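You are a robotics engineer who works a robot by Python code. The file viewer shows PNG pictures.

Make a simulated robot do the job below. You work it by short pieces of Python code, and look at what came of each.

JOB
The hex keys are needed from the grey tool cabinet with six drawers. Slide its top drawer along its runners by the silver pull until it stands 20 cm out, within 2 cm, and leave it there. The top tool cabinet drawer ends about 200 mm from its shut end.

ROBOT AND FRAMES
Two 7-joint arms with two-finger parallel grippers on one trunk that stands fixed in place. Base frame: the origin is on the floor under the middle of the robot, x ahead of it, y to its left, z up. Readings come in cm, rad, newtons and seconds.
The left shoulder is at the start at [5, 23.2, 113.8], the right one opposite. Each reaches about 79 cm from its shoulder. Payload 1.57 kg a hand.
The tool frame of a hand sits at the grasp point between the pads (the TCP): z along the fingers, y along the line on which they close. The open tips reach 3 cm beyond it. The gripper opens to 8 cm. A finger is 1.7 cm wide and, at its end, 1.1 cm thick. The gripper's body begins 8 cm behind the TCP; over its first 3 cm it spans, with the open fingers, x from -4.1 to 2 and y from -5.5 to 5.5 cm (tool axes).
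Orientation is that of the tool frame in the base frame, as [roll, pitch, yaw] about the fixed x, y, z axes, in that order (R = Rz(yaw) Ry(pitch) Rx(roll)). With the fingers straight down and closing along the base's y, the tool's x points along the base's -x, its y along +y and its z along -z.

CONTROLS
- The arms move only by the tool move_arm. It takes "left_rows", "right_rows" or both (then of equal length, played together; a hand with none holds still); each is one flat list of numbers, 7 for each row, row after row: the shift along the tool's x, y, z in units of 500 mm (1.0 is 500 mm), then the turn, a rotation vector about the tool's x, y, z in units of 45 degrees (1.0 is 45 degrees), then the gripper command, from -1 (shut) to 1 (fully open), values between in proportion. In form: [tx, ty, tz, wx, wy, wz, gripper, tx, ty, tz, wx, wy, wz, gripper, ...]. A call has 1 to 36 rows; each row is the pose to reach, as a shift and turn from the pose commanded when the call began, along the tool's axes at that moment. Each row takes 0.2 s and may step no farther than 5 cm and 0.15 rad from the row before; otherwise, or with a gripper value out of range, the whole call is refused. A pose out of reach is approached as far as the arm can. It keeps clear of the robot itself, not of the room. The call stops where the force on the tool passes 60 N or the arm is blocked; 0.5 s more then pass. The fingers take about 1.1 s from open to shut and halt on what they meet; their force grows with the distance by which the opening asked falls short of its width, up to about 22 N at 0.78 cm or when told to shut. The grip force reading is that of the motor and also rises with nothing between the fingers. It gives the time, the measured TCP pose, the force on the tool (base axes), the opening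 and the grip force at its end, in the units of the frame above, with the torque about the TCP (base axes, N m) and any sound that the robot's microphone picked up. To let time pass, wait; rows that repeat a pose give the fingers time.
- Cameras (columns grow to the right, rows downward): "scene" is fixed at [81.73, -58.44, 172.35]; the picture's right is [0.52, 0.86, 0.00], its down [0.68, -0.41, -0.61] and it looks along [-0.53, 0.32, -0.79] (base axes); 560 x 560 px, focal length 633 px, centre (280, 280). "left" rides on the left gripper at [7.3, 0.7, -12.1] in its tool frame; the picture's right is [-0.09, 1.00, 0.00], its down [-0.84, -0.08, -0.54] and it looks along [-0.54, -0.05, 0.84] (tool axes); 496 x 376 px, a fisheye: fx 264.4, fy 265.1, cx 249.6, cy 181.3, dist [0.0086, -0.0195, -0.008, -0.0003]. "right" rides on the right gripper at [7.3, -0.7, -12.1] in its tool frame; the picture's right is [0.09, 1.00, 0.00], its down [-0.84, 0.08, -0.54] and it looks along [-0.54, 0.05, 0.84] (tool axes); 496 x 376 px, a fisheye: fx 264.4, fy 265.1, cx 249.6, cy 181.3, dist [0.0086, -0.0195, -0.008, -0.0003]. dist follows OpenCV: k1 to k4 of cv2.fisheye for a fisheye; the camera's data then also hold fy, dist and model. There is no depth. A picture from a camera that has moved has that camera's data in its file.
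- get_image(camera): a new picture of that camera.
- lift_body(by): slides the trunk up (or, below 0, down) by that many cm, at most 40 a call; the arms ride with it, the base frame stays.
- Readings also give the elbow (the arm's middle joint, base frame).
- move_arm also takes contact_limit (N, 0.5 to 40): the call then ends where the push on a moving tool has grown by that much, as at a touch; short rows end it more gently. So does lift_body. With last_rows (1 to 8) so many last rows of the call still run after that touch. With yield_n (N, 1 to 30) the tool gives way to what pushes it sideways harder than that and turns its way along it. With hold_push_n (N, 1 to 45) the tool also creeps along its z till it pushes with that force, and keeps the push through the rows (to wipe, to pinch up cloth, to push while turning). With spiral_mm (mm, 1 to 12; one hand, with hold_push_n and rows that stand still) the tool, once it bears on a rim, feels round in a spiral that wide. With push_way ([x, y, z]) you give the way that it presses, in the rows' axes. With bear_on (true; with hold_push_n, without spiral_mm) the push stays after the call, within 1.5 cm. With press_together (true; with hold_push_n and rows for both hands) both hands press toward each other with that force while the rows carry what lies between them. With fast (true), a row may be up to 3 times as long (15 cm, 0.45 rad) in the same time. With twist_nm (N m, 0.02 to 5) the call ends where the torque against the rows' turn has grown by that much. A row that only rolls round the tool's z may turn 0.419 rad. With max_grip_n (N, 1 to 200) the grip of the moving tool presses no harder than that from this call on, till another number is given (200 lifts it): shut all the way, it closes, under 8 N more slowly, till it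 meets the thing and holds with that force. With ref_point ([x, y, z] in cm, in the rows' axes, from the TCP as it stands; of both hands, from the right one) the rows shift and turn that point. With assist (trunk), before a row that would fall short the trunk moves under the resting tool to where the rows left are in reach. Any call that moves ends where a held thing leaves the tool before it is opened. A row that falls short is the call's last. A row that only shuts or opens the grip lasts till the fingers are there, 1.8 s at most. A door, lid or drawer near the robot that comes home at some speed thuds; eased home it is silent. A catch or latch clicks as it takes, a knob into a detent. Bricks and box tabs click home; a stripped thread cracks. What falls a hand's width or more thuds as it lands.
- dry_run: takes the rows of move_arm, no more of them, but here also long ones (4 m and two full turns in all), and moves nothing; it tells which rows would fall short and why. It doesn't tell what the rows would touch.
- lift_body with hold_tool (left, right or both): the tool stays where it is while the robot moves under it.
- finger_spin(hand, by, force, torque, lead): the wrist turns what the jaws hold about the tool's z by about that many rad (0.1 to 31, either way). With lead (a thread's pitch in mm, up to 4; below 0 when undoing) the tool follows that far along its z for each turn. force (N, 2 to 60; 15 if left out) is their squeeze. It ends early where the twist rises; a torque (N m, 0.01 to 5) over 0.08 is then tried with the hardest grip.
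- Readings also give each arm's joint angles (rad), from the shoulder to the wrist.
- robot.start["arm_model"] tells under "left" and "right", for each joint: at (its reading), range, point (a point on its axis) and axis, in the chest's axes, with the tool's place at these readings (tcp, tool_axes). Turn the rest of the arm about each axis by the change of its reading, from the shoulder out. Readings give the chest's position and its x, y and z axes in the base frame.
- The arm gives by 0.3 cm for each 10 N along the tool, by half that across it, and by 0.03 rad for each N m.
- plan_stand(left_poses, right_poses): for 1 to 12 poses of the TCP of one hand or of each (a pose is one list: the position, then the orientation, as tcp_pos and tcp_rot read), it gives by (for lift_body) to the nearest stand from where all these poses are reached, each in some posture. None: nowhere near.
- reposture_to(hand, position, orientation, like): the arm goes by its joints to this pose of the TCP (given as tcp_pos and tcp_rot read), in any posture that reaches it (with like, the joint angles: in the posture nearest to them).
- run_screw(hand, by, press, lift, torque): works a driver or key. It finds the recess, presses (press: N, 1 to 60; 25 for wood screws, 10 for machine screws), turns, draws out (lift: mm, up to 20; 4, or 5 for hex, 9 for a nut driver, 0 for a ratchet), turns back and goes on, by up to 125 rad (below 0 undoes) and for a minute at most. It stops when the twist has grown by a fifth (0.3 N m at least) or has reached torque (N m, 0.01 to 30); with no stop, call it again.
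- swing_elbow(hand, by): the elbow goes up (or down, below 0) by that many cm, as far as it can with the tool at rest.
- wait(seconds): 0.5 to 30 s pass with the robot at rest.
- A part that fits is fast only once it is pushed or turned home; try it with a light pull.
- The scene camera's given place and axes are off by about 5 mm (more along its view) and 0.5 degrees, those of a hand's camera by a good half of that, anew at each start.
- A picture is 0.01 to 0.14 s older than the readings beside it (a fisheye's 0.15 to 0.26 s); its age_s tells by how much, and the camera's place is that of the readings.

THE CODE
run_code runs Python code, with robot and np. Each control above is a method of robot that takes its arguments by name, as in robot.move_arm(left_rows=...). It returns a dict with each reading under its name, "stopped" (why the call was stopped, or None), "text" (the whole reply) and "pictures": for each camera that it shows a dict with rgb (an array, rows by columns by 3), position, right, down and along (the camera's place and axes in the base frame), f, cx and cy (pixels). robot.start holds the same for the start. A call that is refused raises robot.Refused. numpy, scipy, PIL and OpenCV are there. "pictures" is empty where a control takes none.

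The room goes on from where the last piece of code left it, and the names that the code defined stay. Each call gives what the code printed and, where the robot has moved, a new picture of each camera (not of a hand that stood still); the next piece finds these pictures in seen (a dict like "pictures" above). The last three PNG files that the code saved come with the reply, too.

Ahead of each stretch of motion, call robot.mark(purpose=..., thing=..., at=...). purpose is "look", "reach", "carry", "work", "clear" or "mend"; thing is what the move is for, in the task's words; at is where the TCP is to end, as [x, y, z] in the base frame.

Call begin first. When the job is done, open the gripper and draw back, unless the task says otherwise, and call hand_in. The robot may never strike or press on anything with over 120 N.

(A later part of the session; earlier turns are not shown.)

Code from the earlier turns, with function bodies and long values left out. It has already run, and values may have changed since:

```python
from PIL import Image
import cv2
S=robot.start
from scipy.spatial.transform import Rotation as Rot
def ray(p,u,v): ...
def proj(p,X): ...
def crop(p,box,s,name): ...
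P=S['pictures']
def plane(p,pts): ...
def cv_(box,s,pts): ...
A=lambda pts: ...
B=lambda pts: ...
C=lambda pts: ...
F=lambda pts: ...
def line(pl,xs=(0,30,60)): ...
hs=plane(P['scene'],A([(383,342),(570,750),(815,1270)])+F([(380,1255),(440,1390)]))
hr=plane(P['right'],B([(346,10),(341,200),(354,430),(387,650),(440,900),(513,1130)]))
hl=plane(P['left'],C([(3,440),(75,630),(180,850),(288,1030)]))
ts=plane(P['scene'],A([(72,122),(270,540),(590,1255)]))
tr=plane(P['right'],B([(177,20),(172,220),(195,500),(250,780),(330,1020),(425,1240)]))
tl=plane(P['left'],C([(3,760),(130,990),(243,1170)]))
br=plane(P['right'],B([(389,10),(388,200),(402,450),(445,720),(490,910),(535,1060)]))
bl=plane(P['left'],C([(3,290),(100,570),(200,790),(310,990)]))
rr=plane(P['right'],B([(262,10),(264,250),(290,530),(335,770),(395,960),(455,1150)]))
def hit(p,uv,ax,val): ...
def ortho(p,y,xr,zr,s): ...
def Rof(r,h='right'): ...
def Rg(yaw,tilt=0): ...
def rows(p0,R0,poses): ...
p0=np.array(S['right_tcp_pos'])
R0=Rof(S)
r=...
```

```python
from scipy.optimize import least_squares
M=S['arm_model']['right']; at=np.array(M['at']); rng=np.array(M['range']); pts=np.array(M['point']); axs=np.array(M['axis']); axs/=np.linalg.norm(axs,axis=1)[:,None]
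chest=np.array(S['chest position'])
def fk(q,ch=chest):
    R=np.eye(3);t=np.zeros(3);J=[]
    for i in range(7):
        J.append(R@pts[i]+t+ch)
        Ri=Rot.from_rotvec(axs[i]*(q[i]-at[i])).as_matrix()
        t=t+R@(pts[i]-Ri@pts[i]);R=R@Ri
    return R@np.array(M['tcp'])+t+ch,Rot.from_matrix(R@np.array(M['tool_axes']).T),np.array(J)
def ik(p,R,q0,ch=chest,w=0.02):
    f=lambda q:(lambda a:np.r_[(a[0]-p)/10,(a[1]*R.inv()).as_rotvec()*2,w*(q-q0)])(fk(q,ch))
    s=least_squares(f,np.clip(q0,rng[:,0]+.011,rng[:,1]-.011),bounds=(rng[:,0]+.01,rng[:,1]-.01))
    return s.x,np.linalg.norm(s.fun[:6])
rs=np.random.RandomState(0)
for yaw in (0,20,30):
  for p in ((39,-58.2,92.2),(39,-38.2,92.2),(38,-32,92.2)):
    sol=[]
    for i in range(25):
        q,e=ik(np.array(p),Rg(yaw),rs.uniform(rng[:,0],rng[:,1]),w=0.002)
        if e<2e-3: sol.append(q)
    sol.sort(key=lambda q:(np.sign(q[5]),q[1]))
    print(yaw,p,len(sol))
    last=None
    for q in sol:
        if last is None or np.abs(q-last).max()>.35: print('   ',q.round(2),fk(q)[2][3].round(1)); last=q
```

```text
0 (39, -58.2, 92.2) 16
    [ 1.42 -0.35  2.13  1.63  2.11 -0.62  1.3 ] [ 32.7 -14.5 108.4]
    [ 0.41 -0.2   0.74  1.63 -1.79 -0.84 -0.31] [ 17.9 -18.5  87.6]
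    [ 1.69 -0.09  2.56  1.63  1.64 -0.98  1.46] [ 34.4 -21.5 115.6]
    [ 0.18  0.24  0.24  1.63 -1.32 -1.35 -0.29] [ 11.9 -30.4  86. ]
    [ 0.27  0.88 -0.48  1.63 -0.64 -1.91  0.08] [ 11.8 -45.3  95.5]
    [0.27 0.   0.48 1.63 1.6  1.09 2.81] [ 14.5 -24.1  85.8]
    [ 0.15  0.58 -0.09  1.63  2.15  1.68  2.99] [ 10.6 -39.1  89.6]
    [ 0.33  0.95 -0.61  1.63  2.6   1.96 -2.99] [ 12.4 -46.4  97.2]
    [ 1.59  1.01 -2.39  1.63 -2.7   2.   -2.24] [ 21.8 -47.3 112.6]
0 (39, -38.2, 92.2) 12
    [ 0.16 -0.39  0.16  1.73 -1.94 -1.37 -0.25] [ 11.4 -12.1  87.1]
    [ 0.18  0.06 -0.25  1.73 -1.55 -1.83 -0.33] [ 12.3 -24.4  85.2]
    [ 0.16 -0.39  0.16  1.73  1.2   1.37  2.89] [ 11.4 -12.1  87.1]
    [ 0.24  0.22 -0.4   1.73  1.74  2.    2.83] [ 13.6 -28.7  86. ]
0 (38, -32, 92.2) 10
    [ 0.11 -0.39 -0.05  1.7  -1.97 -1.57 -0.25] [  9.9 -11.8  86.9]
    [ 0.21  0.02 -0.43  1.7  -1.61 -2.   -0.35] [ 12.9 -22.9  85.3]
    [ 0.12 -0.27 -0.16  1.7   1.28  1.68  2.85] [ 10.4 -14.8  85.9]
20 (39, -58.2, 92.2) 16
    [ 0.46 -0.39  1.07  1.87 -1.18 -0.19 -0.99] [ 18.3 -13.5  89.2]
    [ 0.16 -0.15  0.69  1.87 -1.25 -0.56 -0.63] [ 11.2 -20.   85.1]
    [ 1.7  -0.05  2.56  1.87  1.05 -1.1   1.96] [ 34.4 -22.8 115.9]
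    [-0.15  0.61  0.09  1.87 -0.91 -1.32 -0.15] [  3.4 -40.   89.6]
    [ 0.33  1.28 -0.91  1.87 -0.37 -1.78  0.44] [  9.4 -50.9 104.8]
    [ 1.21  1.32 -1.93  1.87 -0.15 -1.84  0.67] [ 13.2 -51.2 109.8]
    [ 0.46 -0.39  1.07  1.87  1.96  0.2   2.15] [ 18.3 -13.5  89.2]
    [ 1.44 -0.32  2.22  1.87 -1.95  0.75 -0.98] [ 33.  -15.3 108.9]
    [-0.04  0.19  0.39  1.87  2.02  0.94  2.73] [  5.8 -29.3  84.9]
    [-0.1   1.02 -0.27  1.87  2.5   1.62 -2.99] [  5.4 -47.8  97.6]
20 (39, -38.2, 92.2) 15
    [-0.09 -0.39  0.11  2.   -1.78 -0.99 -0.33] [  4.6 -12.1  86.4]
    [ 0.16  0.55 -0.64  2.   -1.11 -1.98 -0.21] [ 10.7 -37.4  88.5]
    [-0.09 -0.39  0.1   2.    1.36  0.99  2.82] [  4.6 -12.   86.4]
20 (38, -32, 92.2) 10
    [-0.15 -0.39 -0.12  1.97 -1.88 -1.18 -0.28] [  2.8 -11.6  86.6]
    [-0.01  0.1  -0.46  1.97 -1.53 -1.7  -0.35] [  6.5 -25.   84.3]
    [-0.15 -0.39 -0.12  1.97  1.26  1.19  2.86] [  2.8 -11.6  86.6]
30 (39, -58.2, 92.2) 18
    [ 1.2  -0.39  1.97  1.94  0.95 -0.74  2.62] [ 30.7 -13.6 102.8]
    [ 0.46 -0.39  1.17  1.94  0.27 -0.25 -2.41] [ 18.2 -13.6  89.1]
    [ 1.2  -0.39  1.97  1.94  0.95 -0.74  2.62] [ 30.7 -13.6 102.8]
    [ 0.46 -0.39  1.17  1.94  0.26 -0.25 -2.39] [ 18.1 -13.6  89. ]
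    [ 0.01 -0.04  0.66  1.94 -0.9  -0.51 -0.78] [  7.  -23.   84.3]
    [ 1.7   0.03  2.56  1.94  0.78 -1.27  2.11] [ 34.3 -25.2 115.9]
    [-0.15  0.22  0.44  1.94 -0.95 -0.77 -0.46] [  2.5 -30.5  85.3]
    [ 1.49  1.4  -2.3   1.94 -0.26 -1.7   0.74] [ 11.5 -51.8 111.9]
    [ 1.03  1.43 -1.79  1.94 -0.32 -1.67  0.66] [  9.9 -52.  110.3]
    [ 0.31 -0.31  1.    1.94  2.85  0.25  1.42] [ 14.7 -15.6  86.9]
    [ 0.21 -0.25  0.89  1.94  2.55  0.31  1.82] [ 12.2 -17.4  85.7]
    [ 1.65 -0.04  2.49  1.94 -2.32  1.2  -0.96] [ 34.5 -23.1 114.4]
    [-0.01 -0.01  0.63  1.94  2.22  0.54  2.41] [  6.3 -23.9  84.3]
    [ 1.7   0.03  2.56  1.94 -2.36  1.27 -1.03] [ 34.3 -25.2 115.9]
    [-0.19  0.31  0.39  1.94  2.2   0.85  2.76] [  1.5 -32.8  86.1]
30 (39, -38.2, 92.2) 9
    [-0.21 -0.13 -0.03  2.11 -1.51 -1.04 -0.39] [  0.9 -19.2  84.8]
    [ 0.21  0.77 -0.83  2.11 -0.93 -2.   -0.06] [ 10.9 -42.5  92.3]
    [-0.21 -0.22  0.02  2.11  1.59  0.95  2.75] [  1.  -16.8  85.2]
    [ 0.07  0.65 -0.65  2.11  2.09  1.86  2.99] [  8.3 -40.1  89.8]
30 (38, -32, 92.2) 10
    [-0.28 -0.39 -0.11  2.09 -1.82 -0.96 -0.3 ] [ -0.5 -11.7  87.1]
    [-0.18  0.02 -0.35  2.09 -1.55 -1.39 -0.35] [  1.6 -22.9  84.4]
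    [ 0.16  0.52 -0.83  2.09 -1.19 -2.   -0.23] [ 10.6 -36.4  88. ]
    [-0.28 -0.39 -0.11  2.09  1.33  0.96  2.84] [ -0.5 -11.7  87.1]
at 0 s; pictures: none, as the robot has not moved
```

```python
q0=np.array(S['right_joint angles'])
for yaw in (20,25):
    R=Rg(yaw); zt=R.apply([0,0,1])
    pg=np.array([38.5,-58.2,92.2]); pp=pg-zt*10
    qp,e=ik(pp,R,np.array([-0.1,0.15,0.1,2.0,-1.25,-1.2,-0.4]),w=0.005)
    print('yaw',yaw,pp,qp,e,fk(qp)[2][3])
    for s in np.linspace(0,1,9):
        p,Rr,J=fk(q0+(qp-q0)*s); print('  ',round(s,2),'tip',(p+Rr.apply([0,0,3])).round(1),'elbow',J[3].round(1),'wrist',J[5].round(1),'cam',(p+Rr.apply([7.3,-.7,-12.1])).round(1))
    q=qp.copy()
    path=list(np.linspace(pp,pg,11))+list(np.linspace(pg,pg+[0,20,0],21))+list(np.linspace(pg+[0,20,0],pg+[0,20,0]-zt*9,10))
    for i,p in enumerate(path):
        q,e=ik(p,R,q,w=0.01)
        if i%5==0 or i==len(path)-1: print('     ',p.round(1),q.round(2),fk(q)[2][3].round(1),fk(q)[2][5].round(1))
    print(robot.plan_stand(right_poses=[list(map(float,np.r_[p,R.as_euler('xyz')])) for p in (pp,pg,pg+[0,10,0],pg+[0,20,0],pg+[0,20,0]-zt*9)])['text'])
```

```text
yaw 20 [ 35.08  -48.803  92.2  ] [-0.229  0.142  0.135  2.113 -1.262 -1.2   -0.351] 2.9730203020102905e-06 [  0.314 -27.51   84.927]
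   0.0 tip [ 31.6 -33.2 110.1] elbow [  8.1 -48.4 128.6] wrist [ 31.6 -33.2 134.1] cam [ 24.3 -33.9 125.2]
   0.12 tip [ 38.2 -29.1 107.7] elbow [  7.7 -51.3 122. ] wrist [ 32.1 -38.3 129.1] cam [ 27.4 -32.8 120. ]
   0.25 tip [ 44.4 -26.8 108.8] elbow [  7.  -52.5 114.9] wrist [ 32.2 -41.8 123. ] cam [ 31.  -31.6 117.7]
   0.38 tip [ 49.2 -27.7 111.5] elbow [  6.  -52.  107.8] wrist [ 31.9 -43.6 116.4] cam [ 34.1 -32.3 117.2]
   0.5 tip [ 52.2 -32.3 113.6] elbow [  4.8 -49.7 101. ] wrist [ 31.3 -43.5 109.8] cam [ 35.9 -35.4 116.5]
   0.62 tip [ 52.4 -39.2 113. ] elbow [  3.6 -45.9  95. ] wrist [ 30.5 -41.8 103.7] cam [ 35.7 -39.9 113.8]
   0.75 tip [ 49.7 -46.4 108.9] elbow [  2.3 -40.7  90.2] wrist [ 29.6 -38.5  98.5] cam [ 33.2 -43.6 108.2]
   0.88 tip [ 44.  -51.3 101.4] elbow [  1.2 -34.4  86.8] wrist [ 28.7 -34.2  94.6] cam [ 28.9 -44.  100.6]
   1.0 tip [ 36.1 -51.6  92.2] elbow [  0.3 -27.5  84.9] wrist [ 27.9 -29.1  92.2] cam [ 24.1 -39.9  92.9]
      [ 35.1 -48.8  92.2] [-0.23  0.14  0.14  2.11 -1.26 -1.2  -0.35] [  0.3 -27.5  84.9] [ 27.9 -29.1  92.2]
      [ 36.8 -53.5  92.2] [-0.17  0.23  0.23  2.01 -1.15 -1.13 -0.35] [  2.1 -30.1  85.2] [ 29.6 -33.8  92.2]
      [ 38.5 -58.2  92.2] [-0.1   0.31  0.3   1.88 -1.06 -1.06 -0.33] [  4.1 -32.7  85.9] [ 31.3 -38.5  92.2]
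      [ 38.5 -54.2  92.2] [-0.11  0.24  0.23  1.95 -1.14 -1.13 -0.35] [  3.9 -30.6  85.2] [ 31.3 -34.5  92.2]
      [ 38.5 -49.2  92.2] [-0.11  0.16  0.12  2.   -1.26 -1.2  -0.36] [  3.8 -28.   84.7] [ 31.3 -29.5  92.2]
      [ 38.5 -44.2  92.2] [-0.11  0.08 -0.    2.03 -1.38 -1.28 -0.37] [  3.9 -25.3  84.3] [ 31.3 -24.5  92.2]
      [ 38.5 -39.2  92.2] [-0.1  -0.01 -0.12  2.02 -1.51 -1.35 -0.36] [  4.1 -22.6  84.2] [ 31.3 -19.5  92.2]
      [ 37.5 -35.4  92.2] [-0.12 -0.07 -0.22  2.03 -1.61 -1.41 -0.35] [  3.3 -20.7  84.4] [ 30.3 -15.6  92.2]
      [ 35.8 -30.7  92.2] [-0.17 -0.14 -0.35  2.02 -1.73 -1.49 -0.33] [  2.  -18.4  84.7] [ 28.6 -10.9  92.2]
      [ 35.4 -29.7  92.2] [-0.17 -0.15 -0.37  2.02 -1.76 -1.5  -0.33] [  1.8 -18.   84.8] [ 28.2 -10.   92.2]
by: 0.0
yaw 25 [ 34.274 -49.137  92.2  ] [-0.325  0.177  0.168  2.175 -1.191 -1.12  -0.332] 6.344699640689042e-06 [ -2.379 -28.615  85.691]
   0.0 tip [ 31.6 -33.2 110.1] elbow [  8.1 -48.4 128.6] wrist [ 31.6 -33.2 134.1] cam [ 24.3 -33.9 125.2]
   0.12 tip [ 37.7 -28.9 107.3] elbow [  7.8 -51.3 122.1] wrist [ 32.2 -38.  128.8] cam [ 27.2 -32.6 119.9]
   0.25 tip [ 43.4 -26.  107.9] elbow [  7.  -52.5 115.1] wrist [ 32.2 -41.3 122.7] cam [ 30.5 -31.2 117.3]
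   0.38 tip [ 48.1 -26.4 110.2] elbow [  5.8 -52.1 108.1] wrist [ 31.7 -42.9 116.1] cam [ 33.5 -31.5 116.7]
   0.5 tip [ 51.1 -30.3 112.2] elbow [  4.3 -50.  101.5] wrist [ 30.8 -42.9 109.6] cam [ 35.3 -34.4 116.1]
   0.62 tip [ 51.7 -37.  111.9] elbow [  2.6 -46.3  95.7] wrist [ 29.5 -41.4 103.7] cam [ 35.1 -39.1 113.5]
   0.75 tip [ 49.3 -44.5 108.2] elbow [  0.8 -41.3  90.9] wrist [ 28.1 -38.5  98.6] cam [ 32.6 -43.2 108.1]
   0.88 tip [ 43.8 -50.2 101.2] elbow [ -1.  -35.3  87.5] wrist [ 26.7 -34.6  94.7] cam [ 28.  -44.4 100.6]
   1.0 tip [ 35.5 -51.9  92.2] elbow [ -2.4 -28.6  85.7] wrist [ 25.4 -30.1  92.2] cam [ 22.5 -41.3  92.9]
      [ 34.3 -49.1  92.2] [-0.33  0.18  0.17  2.17 -1.19 -1.12 -0.33] [ -2.4 -28.6  85.7] [ 25.4 -30.1  92.2]
      [ 36.4 -53.7  92.2] [-0.25  0.26  0.26  2.06 -1.08 -1.06 -0.33] [ -0.1 -31.3  85.8] [ 27.5 -34.6  92.2]
      [ 38.5 -58.2  92.2] [-0.17  0.35  0.32  1.92 -0.99 -1.   -0.32] [  2.2 -33.8  86.4] [ 29.6 -39.2  92.2]
      [ 38.5 -54.2  92.2] [-0.17  0.28  0.24  1.99 -1.07 -1.06 -0.34] [  2.  -31.8  85.7] [ 29.6 -35.2  92.2]
      [ 38.5 -49.2  92.2] [-0.17  0.2   0.13  2.05 -1.19 -1.14 -0.36] [  2.  -29.1  85. ] [ 29.6 -30.2  92.2]
      [ 38.5 -44.2  92.2] [-0.17  0.11  0.01  2.08 -1.32 -1.21 -0.37] [  2.1 -26.3  84.5] [ 29.6 -25.2  92.2]
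      [ 38.5 -39.2  92.2] [-0.16  0.03 -0.12  2.08 -1.45 -1.28 -0.36] [  2.4 -23.6  84.3] [ 29.6 -20.2  92.2]
      [ 37.2 -35.5  92.2] [-0.19 -0.03 -0.22  2.09 -1.56 -1.34 -0.35] [  1.4 -21.7  84.5] [ 28.4 -16.4  92.2]
      [ 35.1 -30.9  92.2] [-0.24 -0.09 -0.36  2.1  -1.7  -1.41 -0.33] [ -0.3 -19.6  84.9] [ 26.2 -11.9  92.2]
      [ 34.7 -30.   92.2] [-0.25 -0.11 -0.38  2.1  -1.72 -1.43 -0.33] [ -0.6 -19.2  85. ] [ 25.8 -11.   92.2]
by: 0.0
at 0 s; pictures: scene
```

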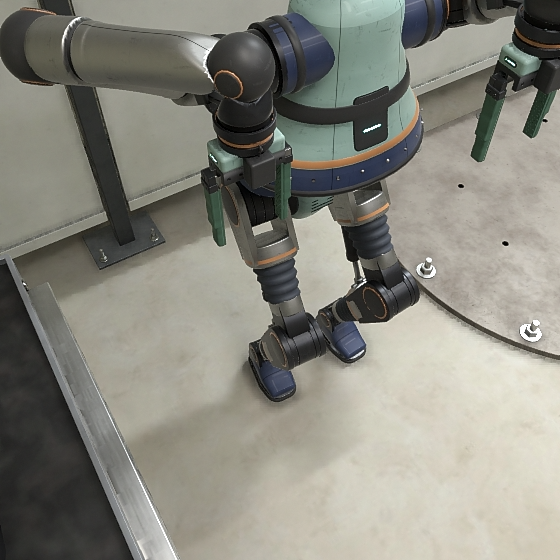

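```python
R=Rg(25); zt=R.apply([0,0,1])
pg=np.array([38.5,-58.2,92.2]); pp=pg-zt*10
qp,e=ik(pp,R,np.array([-0.35,0.38,0.05,2.17,-1.08,-1.3,-0.25]),w=0.005)
print(qp,e,fk(qp)[2][3])
tr_=np.array([(lambda a:np.r_[a[0]+a[1].apply([0,0,3]),a[2][3]])(fk(q0+(qp-q0)*s)) for s in np.linspace(0,1,21)])
print(tr_.min(0))
assert tr_[:,1].min()>-55
robot.mark(purpose="reach",thing="silver pull of the top drawer",at=[float(x) for x in pg])
r=robot.reposture_to(hand='right',position=[float(x) for x in pp],orientation=[float(x) for x in R.as_euler('xyz')],like=[float(x) for x in qp])
print(r['text'])
```

```text
[-0.349  0.382  0.059  2.175 -1.118 -1.314 -0.241] 7.868791332061223e-07 [ -2.47  -34.184  87.419]
[ 31.637 -51.856  92.2    -2.47  -52.539  87.419]
time: 5.0
left_tcp_pos: [41.03, -0.42, 119.46]
left_tcp_rot: [3.141, 0.001, -3.14]
left_wrist_force: [-0.7, 0.4, -0.1]
left_wrist_torque: [0.01, 0.01, 0.01]
left_grip_width: 8.01
left_gripper_force: 0.1
left_joint angles: [2.039, 0.065, -1.299, 1.164, -1.223, 2.009, -1.897]
left_elbow: [31.19, 23.38, 127.37]
right_tcp_pos: [34.3, -49.23, 92.26]
right_tcp_rot: [-1.568, 0.0, -2.706]
right_wrist_force: [-0.4, -0.4, 0.3]
right_wrist_torque: [0.0, 0.0, 0.04]
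right_grip_width: 8.0
right_gripper_force: 0.1
right_joint angles: [-0.288, 0.864, -0.264, 2.169, -0.887, -1.74, 0.033]
right_elbow: [1.31, -45.28, 94.77]
trunk travel left (down, up): [-30.7, 13.6]
chest position: [0.07, -0.09, 113.88]
chest axes: [[1.0, 0.0, 0.0], [0.0, 1.0, 0.0], [0.0, 0.0, 1.0]]
at 5 s; pictures: scene, right
```

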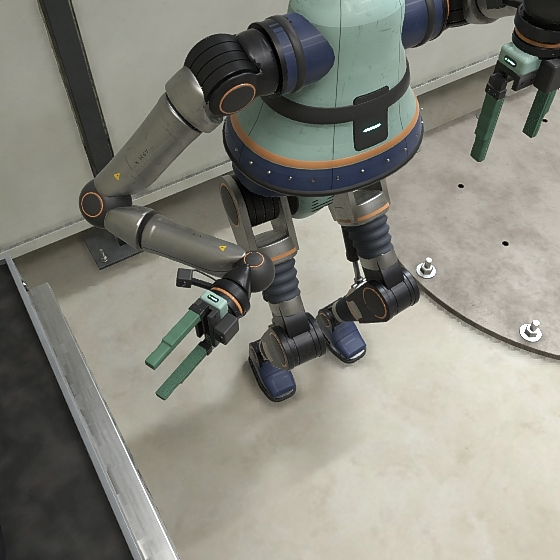

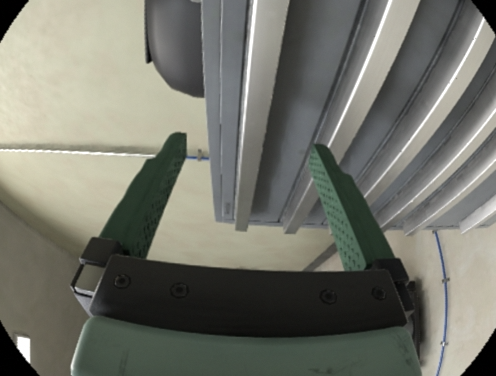

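```python
P1=dict(seen); p=P1['right']
s=3
im=cv2.resize(p['rgb'],None,fx=s,fy=s,interpolation=cv2.INTER_CUBIC)
def draw(im,p,a,b,c,s):
    uv=(proj(p,np.linspace(a,b,40))+.5)*s-.5
    for q in uv: cv2.circle(im,(int(round(q[0])),int(round(q[1]))),1,c,-1)
for y,z,c in ((-58.5,93.3,(255,0,0)),(-58.5,90.95,(0,255,0)),(-61.7,97.3,(0,0,255)),(-58.5,84.3,(255,0,0)),(-58.5,75.3,(255,0,0)),(-58.5,66.3,(255,0,0)),(-61.7,84.6,(0,255,255))):
    draw(im,p,(10.5,y,z),(67.6,y,z),c,s)
Image.fromarray(im).save('a.png')
crop(p,(190,0,430,250),5,'b.png')
def segd(a,b,box):
    X=np.linspace(a,b,40); lo,hi=box
    return np.linalg.norm(np.maximum(np.maximum(lo-X,X-hi),0),axis=1).min()
def sim(q,ch=chest):
    path=list(np.linspace(pp,pg,11))+list(np.linspace(pg,pg+[0,20,0],21))[1:]+list(np.linspace(pg+[0,20,0],pg+[0,20,0]-zt*8,6))[1:]
    for i,p in enumerate(path):
        q,e=ik(p,R,q,ch=ch,w=0.01); J=fk(q,ch)[2]
        out=np.clip(i-10,0,20); box=(np.array([8,-100,84]),np.array([70,-58.5+out,93.5]))
        if i%5==0: print('     ',p.round(1),q.round(2),J[3].round(1),'forearm axis to drawer',round(segd(J[3],J[5],box),1))
q1=np.array(r['right_joint angles']); sim(q1); print(); sim(qp)
```

```text
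[ 34.3 -49.1  92.2] [-0.29  0.87 -0.26  2.17 -0.88 -1.74  0.03] [  1.3 -45.2  94.6] forearm axis to drawer 14.9
      [ 36.4 -53.7  92.2] [-0.29  0.93 -0.16  2.06 -0.77 -1.62  0.09] [  1.8 -46.5  96.1] forearm axis to drawer 13.7
      [ 38.5 -58.2  92.2] [-0.26  0.98 -0.11  1.92 -0.69 -1.49  0.13] [  2.7 -47.4  97.2] forearm axis to drawer 12.6
      [ 38.5 -53.2  92.2] [-0.17  0.89 -0.22  2.01 -0.78 -1.6   0.04] [  3.6 -45.7  94.9] forearm axis to drawer 9.0
      [ 38.5 -48.2  92.2] [-0.09  0.79 -0.34  2.06 -0.89 -1.71 -0.05] [  4.9 -43.5  92.5] forearm axis to drawer 5.8
      [ 38.5 -43.2  92.2] [-0.01  0.68 -0.46  2.08 -1.01 -1.8  -0.13] [  6.5 -40.8  90.2] forearm axis to drawer 3.1
      [ 38.5 -38.2  92.2] [ 0.06  0.55 -0.59  2.07 -1.13 -1.87 -0.21] [  8.2 -37.6  88.3] forearm axis to drawer 0.9
      [ 35.1 -30.9  92.2] [ 0.06  0.39 -0.76  2.1  -1.37 -2.   -0.31] [  8.  -33.   86.1] forearm axis to drawer 5.5

      [ 34.3 -49.1  92.2] [-0.35  0.38  0.06  2.17 -1.12 -1.31 -0.24] [ -2.5 -34.2  87.4] forearm axis to drawer 25.6
      [ 36.4 -53.7  92.2] [-0.29  0.46  0.15  2.06 -1.01 -1.24 -0.22] [ -0.7 -36.3  88. ] forearm axis to drawer 22.7
      [ 38.5 -58.2  92.2] [-0.22  0.53  0.21  1.92 -0.92 -1.15 -0.2 ] [  1.3 -38.3  88.7] forearm axis to drawer 19.3
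      [ 38.5 -53.2  92.2] [-0.21  0.45  0.1   2.01 -1.02 -1.25 -0.24] [  1.5 -36.1  87.5] forearm axis to drawer 17.8
      [ 38.5 -48.2  92.2] [-0.18  0.37 -0.01  2.06 -1.13 -1.33 -0.28] [  2.  -33.7  86.4] forearm axis to drawer 15.6
      [ 38.5 -43.2  92.2] [-0.15  0.28 -0.14  2.08 -1.25 -1.41 -0.31] [  2.7 -31.   85.4] forearm axis to drawer 13.4
      [ 38.5 -38.2  92.2] [-0.12  0.19 -0.27  2.07 -1.38 -1.48 -0.34] [  3.6 -28.2  84.7] forearm axis to drawer 11.2
      [ 35.1 -30.9  92.2] [-0.17  0.07 -0.47  2.1  -1.59 -1.6  -0.35] [  1.7 -24.4  84.4] forearm axis to drawer 15.5
at 5 s; pictures: a.png, b.png
```

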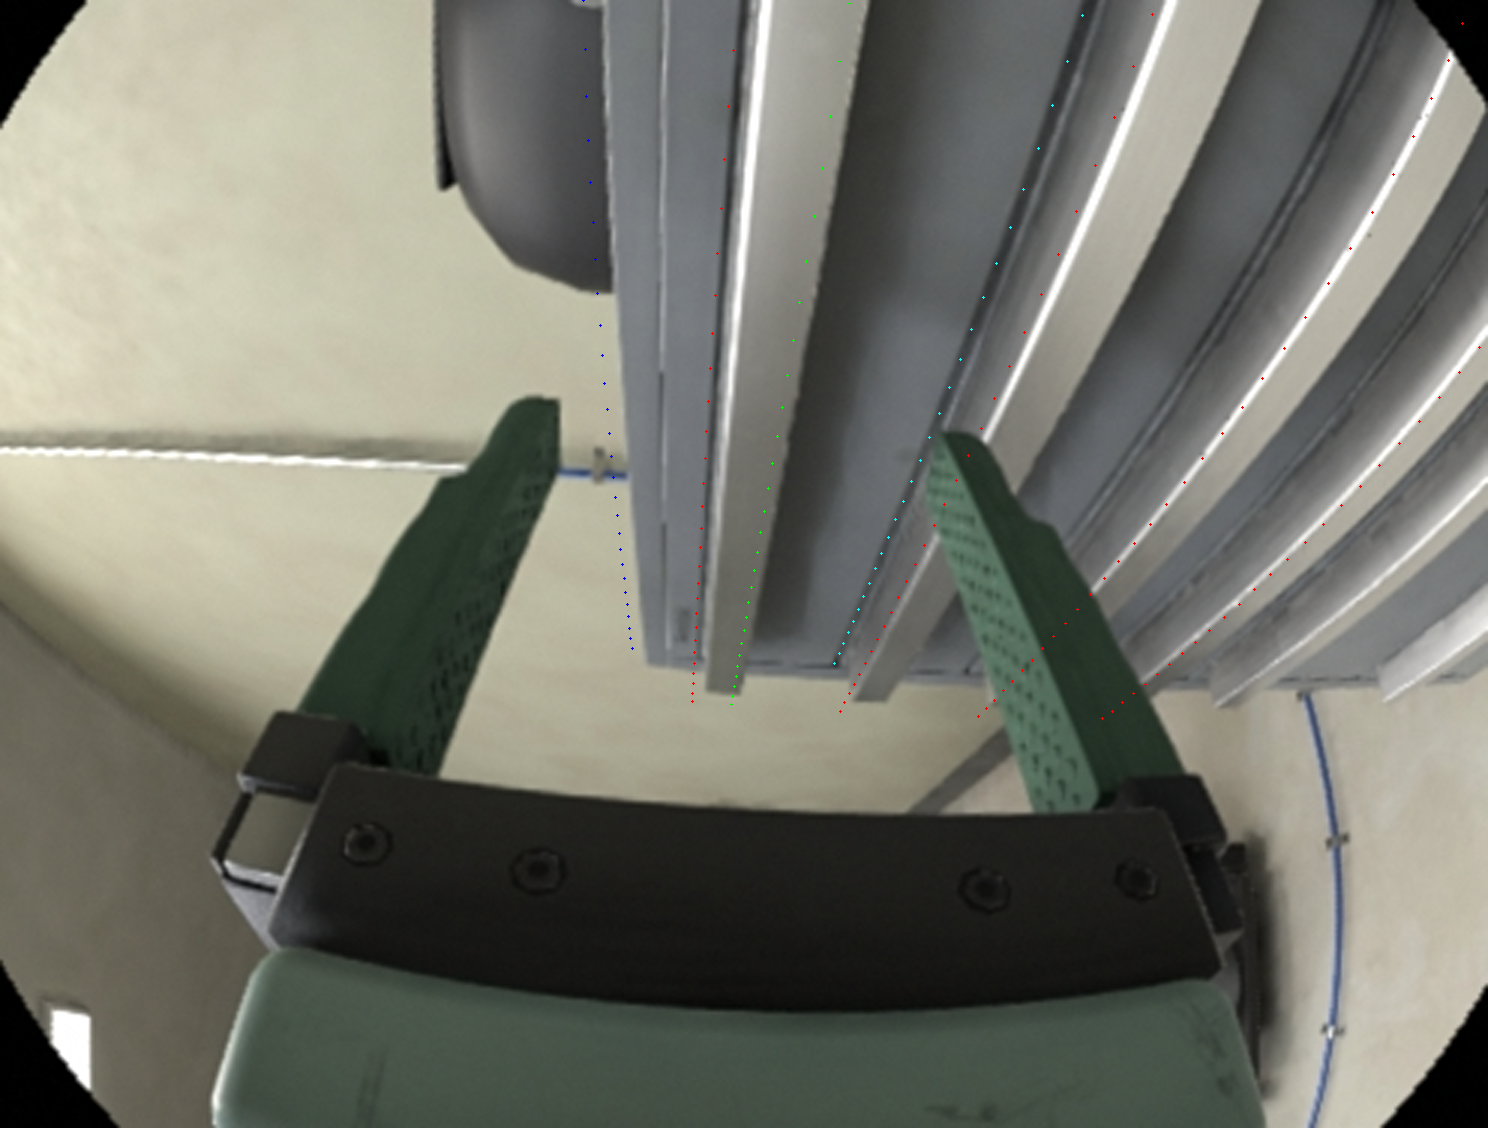

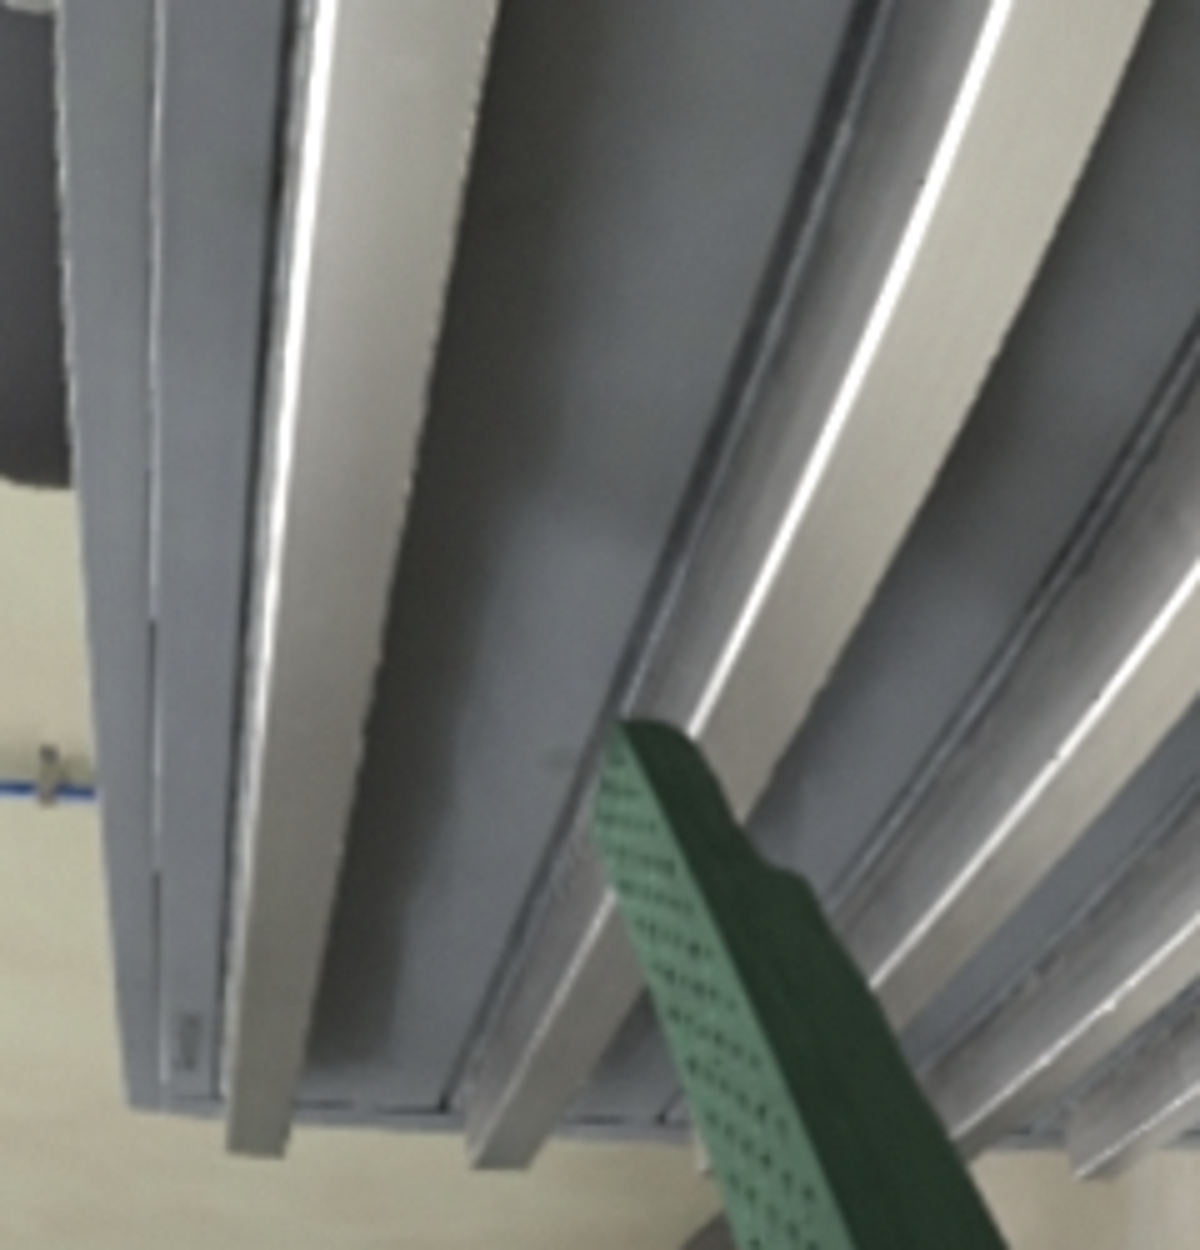

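```python
D=lambda pts:cv_((190,0),5,pts)
obs=[ # (camera key, picture, line name, pixels)
('s',P['scene'],'h0',A([(383,342),(570,750),(815,1270)])+F([(380,1255),(440,1390)])),
('s',P['scene'],'top',A([(72,122),(270,540),(590,1255)])),
('r',P['right'],'h0',B([(346,10),(341,200),(354,430),(387,650),(440,900),(513,1130)])),
('r',P['right'],'h1',B([(498,200),(520,540),(600,990)])),
('r',P['right'],'h2',B([(612,200),(630,560),(675,880)])),
('r',P['right'],'b0',B([(389,10),(388,200),(402,450),(445,720),(490,910)])),
('r',P['right'],'root',B([(262,10),(264,250),(290,530),(335,770),(395,960)])),
('r',P['right'],'top',B([(177,20),(172,220),(195,500),(250,780),(330,1020)])),
('l',P['left'],'h0',C([(3,440),(75,630),(180,850),(288,1030)])),
('l',P['left'],'h1',C([(75,10),(160,350),(270,630),(395,882)])),
('l',P['left'],'b0',C([(3,290),(100,570),(200,790),(310,990)])),
('l',P['left'],'top',C([(3,760),(130,990),(243,1170)])),
('r',P1['right'],'h0',D([(326,10),(303,230),(283,450),(262,700)])),
('r',P1['right'],'b0',D([(497,10),(455,250),(408,500),(360,760),(322,960),(287,1150)])),
('r',P1['right'],'h1',D([(1000,10),(905,260),(800,500),(700,720)])),
('r',P1['right'],'h2',D([(1195,575),(1070,740),(880,980)])),
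('r',P1['right'],'top',D([(57,30),(63,250),(75,480),(100,800),(128,1100)])),
]
def pert(p,d):
    Q=np.array([p['right'],p['down'],p['along']]).T; Q2=Q@Rot.from_rotvec(d[3:]).as_matrix()
    return {**p,'position':p['position']+Q@d[:3],'right':Q2[:,0],'down':Q2[:,1],'along':Q2[:,2]}
def res(x):
    yf,zh,zb,yc,zt_,pitch,sl=x[:7]; cam={'s':x[7:13],'r':x[13:19],'l':x[19:25]}
    L={'h0':(yf-.1,zh-.1),'h1':(yf-.1,zh-.1-pitch),'h2':(yf-.1,zh-.1-2*pitch),'b0':(yf,zb),'top':(yc,zt_),'root':(yc,zh)}
    out=[]
    for k,p,n,px in obs:
        pp_=pert(p,cam[k]); a=np.array([39,*L[n]]); dirn=np.array([1,sl,0]); N=np.cross(a-pp_['position'],dirn); N/=np.linalg.norm(N)
        out+=[ray(pp_,*q)@N*p['f']/.6 for q in px]
    for k,sg in (('s',1),('r',.55),('l',.55)): out+=list(cam[k][:3]/(.35*sg))+list(cam[k][3:]/(.006*sg))
    return np.array(out)
so=least_squares(res,np.r_[-58.5,93.3,91,-61.7,97.3,9,0,np.zeros(18)])
print(so.x[:7],np.sqrt(np.diag(np.linalg.inv(so.jac.T@so.jac)))[:7],so.x[7:].reshape(3,6),np.sqrt((so.fun**2).mean()))
ps=P1['scene']; s=8; box=(120,310,220,420)
im=cv2.resize(ps['rgb'][box[1]:box[3],box[0]:box[2]],None,fx=s,fy=s,interpolation=cv2.INTER_CUBIC)
pt=np.array(r['right_tcp_pos']);Rr=Rof(r)
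for cam_,c in ((ps,(255,0,0)),(pert(ps,so.x[7:13]),(0,0,255))):
  for a in (-.85,.85):
    for b in (-5.1,-4,4,5.1):
        uv=(proj(cam_,pt+Rr.apply([a,b,3]))-box[:2]+.5)*s-.5; cv2.circle(im,tuple(int(v) for v in uv),2,c,-1)
Image.fromarray(im).save('a.png')
```

```text
[-59.124  92.971  90.646 -62.416  97.07    9.124  -0.001] [0.105 0.147 0.158 0.103 0.135 0.093 0.002] [[-0.238  0.095 -0.112 -0.003 -0.004  0.002]
 [-0.168  0.062  0.044 -0.003 -0.003  0.002]
 [-0.013  0.08  -0.122 -0.003 -0.003 -0.001]] 0.7297986643675388
at 5 s; pictures: a.png
```

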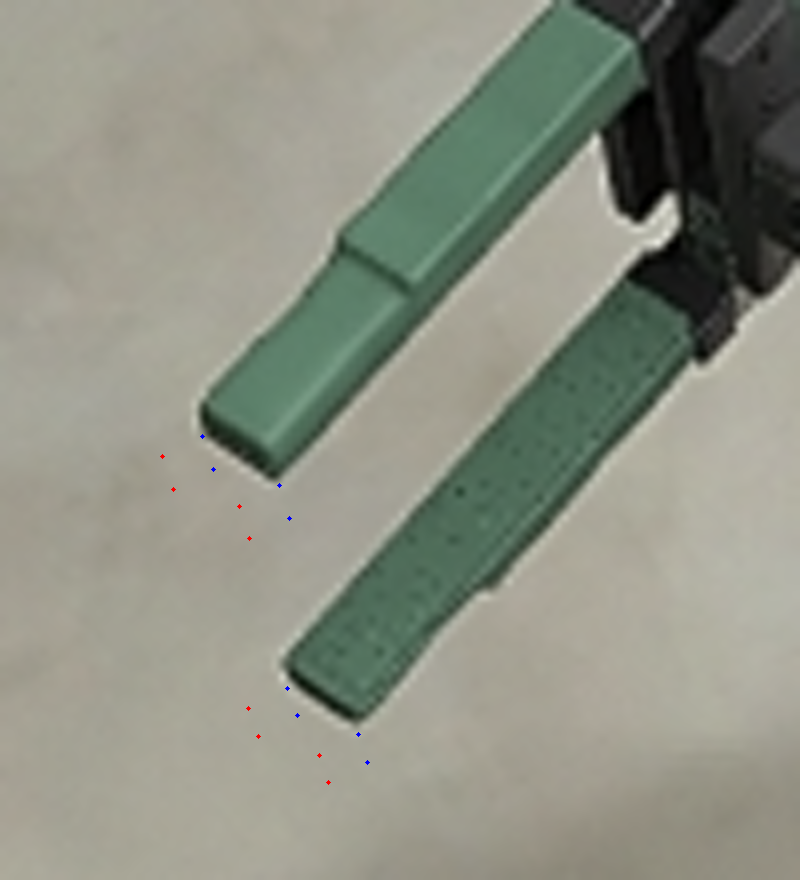

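```python
cal=so.x.copy()
pg=np.array([38.6,-58.7,91.8])
robot.mark(purpose="reach",thing="silver pull of the top drawer",at=[float(x) for x in pg])
r=robot.swing_elbow(hand='right',by=-7)
print(r['stopped'],r['right_elbow'],r['right_joint angles'],r['right_tcp_pos'],r['right_tcp_rot'],r['chest position'])
pc=np.array(r['right_tcp_pos']);Rc=Rof(r)
d=robot.dry_run(right_rows=rows(pc,Rc,[(pg,R,0)]+[(pg+[0,k,0],R,0) for k in (5,10,15,20)]+[(pg+[0,20,0]-zt*8,R,0)])); print(d['text'])
def ease(n): 
    t=np.arange(1,n+1)/n; return t*t*(3-2*t)
if r['right_elbow'][2]<90 and not r['stopped']:
    poses=[(pc+(pg-pc)*s,R,1-0.8*min(1,s*1.3)) for s in ease(9)]
    r=robot.move_arm(right_rows=rows(pc,Rc,poses),contact_limit=8)
    print(r['text'])
```

```text
None [-2.45, -34.26, 87.22] [-0.347, 0.379, 0.052, 2.171, -1.127, -1.316, -0.239] [34.34, -49.14, 92.19] [-1.568, -0.002, -2.706] [-0.01, 0.03, 113.87]
every row is in reach
time: 11.0
left_tcp_pos: [41.04, -0.41, 119.44]
left_tcp_rot: [3.141, 0.001, -3.14]
left_wrist_force: [0.5, 0.6, -0.1]
left_wrist_torque: [-0.02, 0.0, 0.0]
left_grip_width: 8.01
left_gripper_force: 0.1
left_joint angles: [2.04, 0.065, -1.299, 1.162, -1.223, 2.011, -1.897]
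left_elbow: [31.06, 23.23, 127.74]
right_tcp_pos: [38.53, -58.48, 91.71]
right_tcp_rot: [-1.577, 0.003, -2.706]
right_wrist_force: [0.0, -0.1, 0.9]
right_wrist_torque: [0.02, -0.01, -0.02]
right_grip_width: 4.9
right_gripper_force: 0.0
right_joint angles: [-0.222, 0.518, 0.215, 1.906, -0.925, -1.131, -0.194]
right_elbow: [1.21, -38.04, 88.95]
right joints allow a turn about the tool's z of: [2.443, -3.491]
trunk travel left (down, up): [-30.7, 13.6]
chest position: [-0.01, 0.03, 113.86]
chest axes: [[1.0, 0.0, 0.0], [0.0, 1.0, 0.0], [0.0, 0.0, 1.0]]
at 11 s; pictures: scene, right
```

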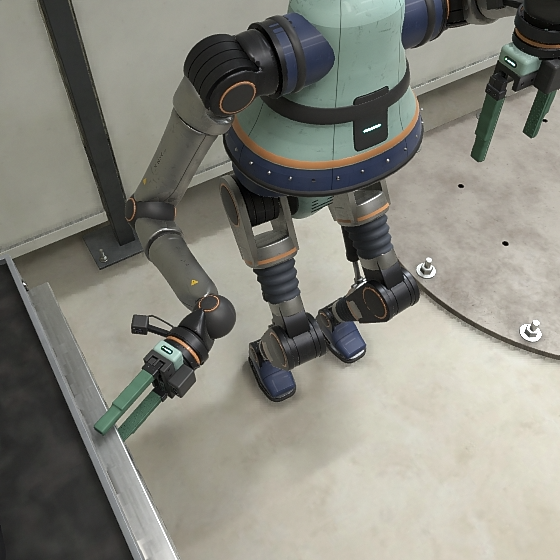

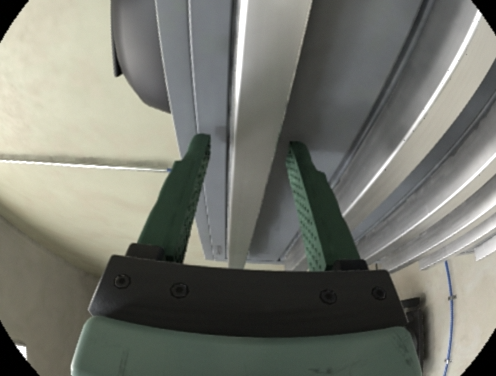

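```python
P2=dict(seen)
r=robot.move_arm(right_rows=[0,0,0,0,0,0,-1]); print(r['text'])
crop(r['pictures']['scene'],(60,380,180,480),8,'a.png')
rg=r
```

```text
time: 12.5
left_tcp_pos: [41.07, -0.45, 119.43]
left_tcp_rot: [3.141, 0.001, -3.14]
left_wrist_force: [0.1, -0.5, -0.4]
left_mean force: [-0.02, -0.08, -0.04]
left_wrist_torque: [0.0, 0.0, -0.01]
left_grip_width: 8.01
left_gripper_force: 0.1
left_joint angles: [2.04, 0.063, -1.299, 1.161, -1.223, 2.011, -1.899]
left_elbow: [31.06, 23.23, 127.74]
right_tcp_pos: [38.52, -58.46, 91.49]
right_tcp_rot: [-1.573, 0.001, -2.706]
right_wrist_force: [-0.1, 0.4, 0.4]
right_mean force: [0.15, 0.39, -0.1]
right_wrist_torque: [-0.25, -0.05, -0.07]
right_grip_width: 2.38
right_gripper_force: 21.6
right_joint angles: [-0.223, 0.517, 0.211, 1.902, -0.937, -1.129, -0.185]
right_elbow: [1.21, -37.84, 88.44]
right joints allow a turn about the tool's z of: [2.443, -3.491]
trunk travel left (down, up): [-30.7, 13.6]
chest position: [0.02, -0.01, 113.85]
chest axes: [[1.0, 0.0, -0.0003], [0.0, 1.0, 0.0004], [0.0003, -0.0004, 1.0]]
Traceback (most recent call last):
  File "code12", line 4, in <module>
    crop(r['pictures']['scene'],(60,380,180,480),8,'a.png')
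         ~~~~~~~~~~~~~^^^^^^^^^
KeyError: 'scene'
at 13 s; pictures: scene, right
```

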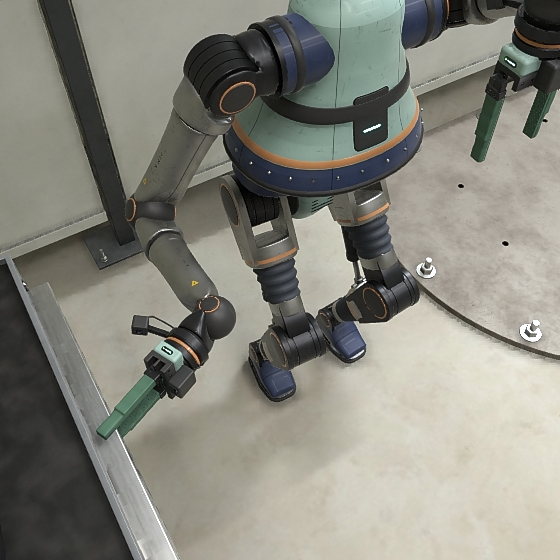

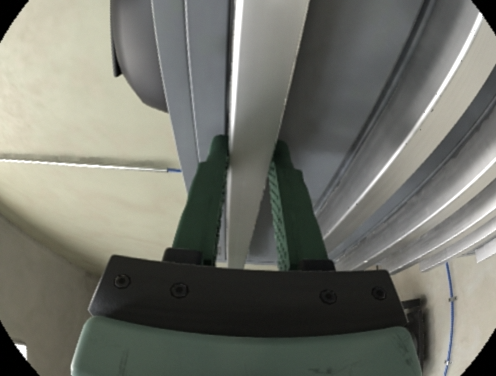

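```python
rg=r; P3=dict(seen)
pc=np.array(r['right_tcp_pos']);Rc=Rof(r)
pe=pc+[0,20.1,0]
robot.mark(purpose="work",thing="top drawer of the tool cabinet",at=[float(x) for x in pe])
v=np.minimum(1,np.minimum(np.arange(1,37),np.arange(36,0,-1))/4.); sarr=np.cumsum(v)/v.sum()
r=robot.move_arm(right_rows=rows(pc,R,[(pc+(pe-pc)*s,R,-1) for s in sarr]),contact_limit=32)
print(r['stopped']);print(r['text'])
```

```text
None
time: 21.3
left_tcp_pos: [41.18, -0.46, 119.33]
left_tcp_rot: [3.141, -0.001, -3.14]
left_wrist_force: [0.2, -0.4, 0.8]
left_wrist_torque: [0.0, 0.03, -0.02]
left_grip_width: 8.01
left_gripper_force: 0.0
left_joint angles: [2.04, 0.065, -1.299, 1.162, -1.223, 2.009, -1.897]
left_elbow: [31.13, 23.41, 127.71]
right_tcp_pos: [38.58, -38.88, 91.63]
right_tcp_rot: [-1.571, 0.0, -2.708]
right_wrist_force: [-2.2, -3.2, -5.6]
right_wrist_torque: [-0.22, -0.08, -0.01]
right_grip_width: 2.38
right_gripper_force: 21.6
right_joint angles: [-0.124, 0.192, -0.253, 2.056, -1.377, -1.471, -0.312]
right_elbow: [3.22, -28.22, 84.77]
right joints allow a turn about the tool's z of: [3.316, -2.793]
trunk travel left (down, up): [-30.7, 13.6]
chest position: [0.02, -0.04, 113.85]
chest axes: [[1.0, 0.0, -0.0006], [0.0, 1.0, 0.001], [0.0006, -0.001, 1.0]]
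at 21 s; pictures: scene, right
```

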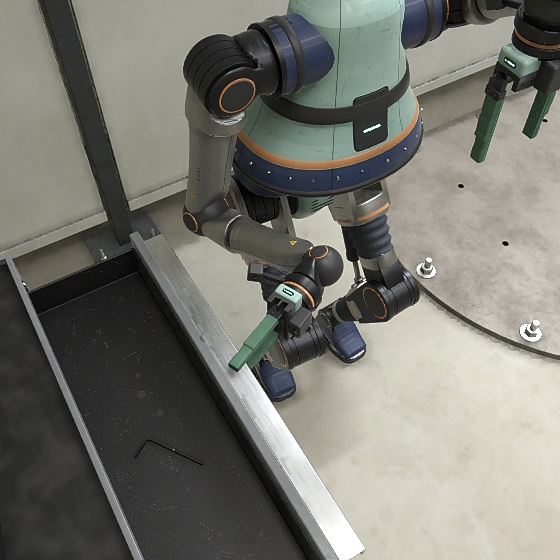

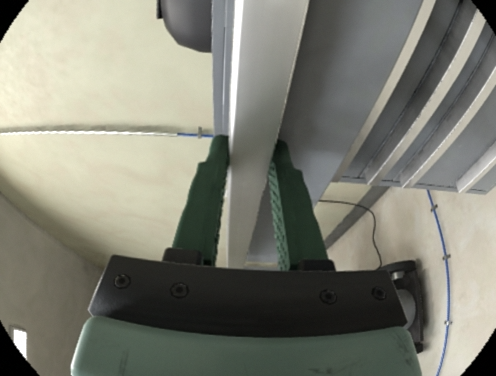

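```python
P4=dict(seen)
ps=pert(P4['scene'],cal[7:13])
print('shut',hit(ps,A([(383,340)])[0],2,92.8))
crop(P4['scene'],(110,215,190,295),10,'a.png')
crop(P4['scene'],(300,490,380,560),10,'b.png')
print('open',hit(ps,(161.5,233.5),2,92.8),hit(ps,(364,549),2,92.8))
pc=np.array(r['right_tcp_pos']);Rc=Rof(r)
for tgt in (pc-zt*8, pc+[-2,7,0], pc+[0,7,0]):
    print(tgt,robot.dry_run(right_rows=rows(pc,R,[(pc+(tgt-pc)*s,R,.5) for s in ease(5)]))['text'])
```

```text
shut [ 10.098 -59.111  92.8  ]
open [ 10.06  -39.312  92.8  ] [ 68.889 -39.724  92.8  ]
[ 35.199 -31.63   91.63 ] every row is in reach
[ 36.58 -31.88  91.63] every row is in reach
[ 38.58 -31.88  91.63] every row is in reach
at 21 s; pictures: scene, a.png, b.png
```

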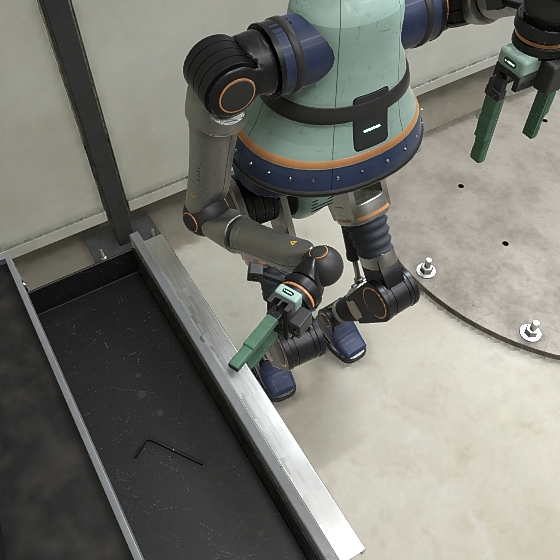

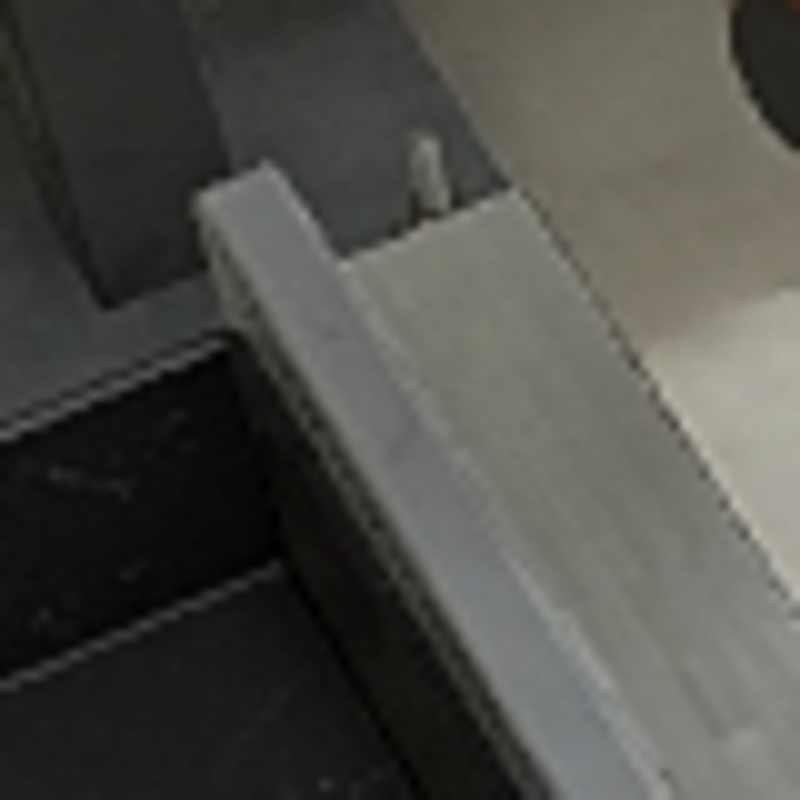

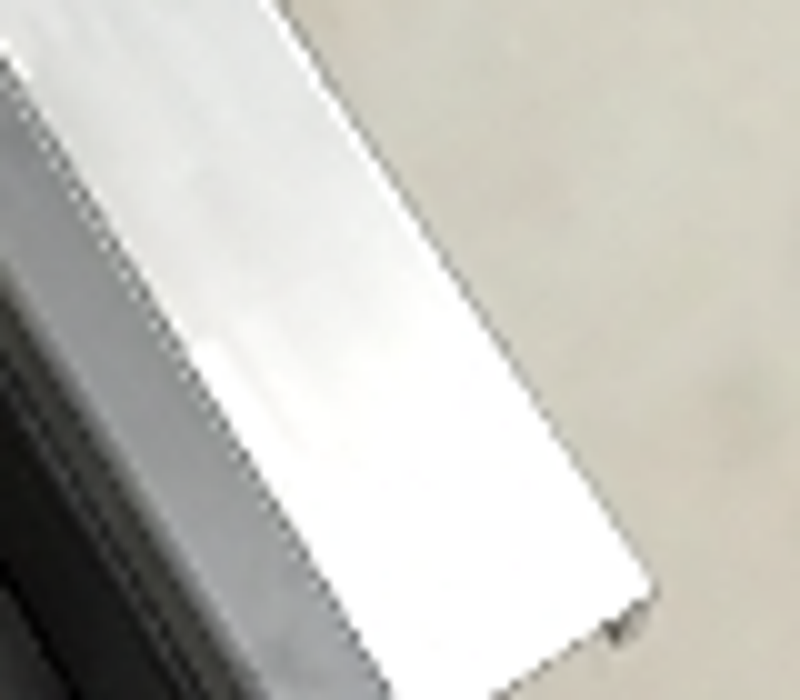

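```python
for d in ([0,11,0],[0,9,0],[0,7,0]):
    tgt=pc+np.array(d)
    poses=[(pc,R,0.0),(pc,R,0.4),(pc,R,0.7)]+[(pc+(tgt-pc)*s,R,1) for s in ease(7)]
    t=robot.dry_run(right_rows=rows(pc,R,poses))['text']; print(d,t)
    if 'every row' in t: break
robot.mark(purpose="clear",thing="silver pull of the top drawer",at=[float(x) for x in tgt])
r=robot.move_arm(right_rows=rows(pc,R,poses)); print(r['stopped']); print(r['text'])
```

```text
[0, 11, 0] every row is in reach
None
time: 25.5
left_tcp_pos: [40.99, -0.45, 119.3]
left_tcp_rot: [3.141, 0.001, -3.14]
left_wrist_force: [0.1, -0.8, -1.4]
left_wrist_torque: [0.04, 0.0, 0.01]
left_grip_width: 8.01
left_gripper_force: 0.1
left_joint angles: [2.039, 0.065, -1.299, 1.162, -1.223, 2.009, -1.897]
left_elbow: [31.13, 23.41, 127.71]
right_tcp_pos: [38.38, -27.4, 91.94]
right_tcp_rot: [-1.577, -0.003, -2.708]
right_wrist_force: [0.4, -0.7, -0.2]
right_wrist_torque: [-0.02, 0.01, 0.04]
right_grip_width: 7.99
right_gripper_force: 0.1
right_joint angles: [-0.002, 0.045, -0.572, 1.937, -1.58, -1.717, -0.346]
right_elbow: [6.73, -23.27, 84.29]
right joints allow a turn about the tool's z of: [3.316, -2.618]
trunk travel left (down, up): [-30.7, 13.6]
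chest position: [0.07, 0.03, 113.78]
chest axes: [[1.0, 0.0, 0.0001], [0.0, 1.0, 0.0], [-0.0001, 0.0, 1.0]]
at 26 s; pictures: scene, right
```

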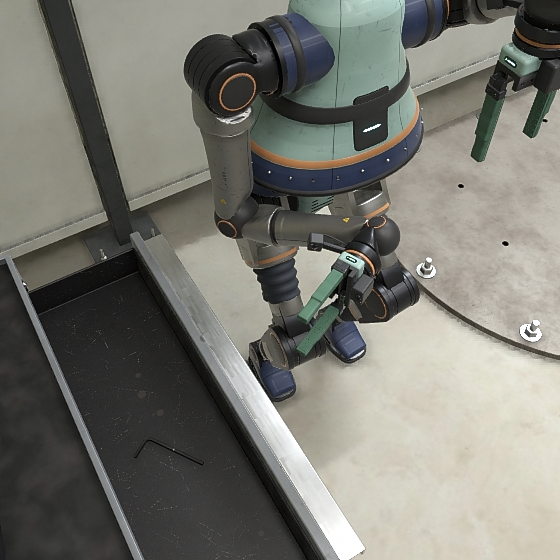

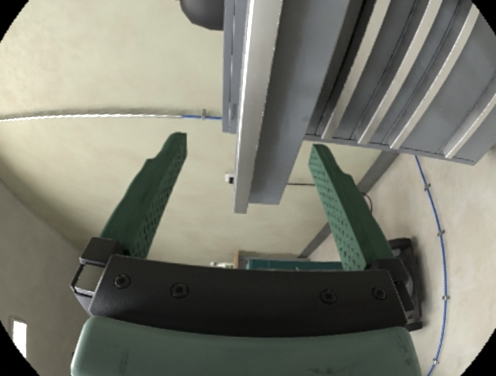

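```python
n=robot.get_image(camera='scene')['pictures']['scene']; l=robot.get_image(camera='left')['pictures']['left']
def sh(a,b,box):
    g=lambda p:cv2.cvtColor(p['rgb'],cv2.COLOR_RGB2GRAY)[box[1]:box[3],box[0]:box[2]].astype(np.float32)
    return cv2.phaseCorrelate(g(a),g(b))
print('drawer since release',sh(P4['scene'],n,(300,496,380,560)))
print('cabinet corner since start',sh(P['scene'],n,(0,250,24,290)))
Image.fromarray(np.hstack([ortho(P['left'],-59.1,(0,90),(0,110),7),ortho(l,-59.1,(0,90),(0,110),7)])).save('a.png')
```

```text
drawer since release ((-0.017456573074596804, -0.14112523727781223), 1.015046351030469)
cabinet corner since start ((-0.09513215288685828, -0.14057492121242987), 0.9891046839455764)
at 26 s; pictures: a.png
```

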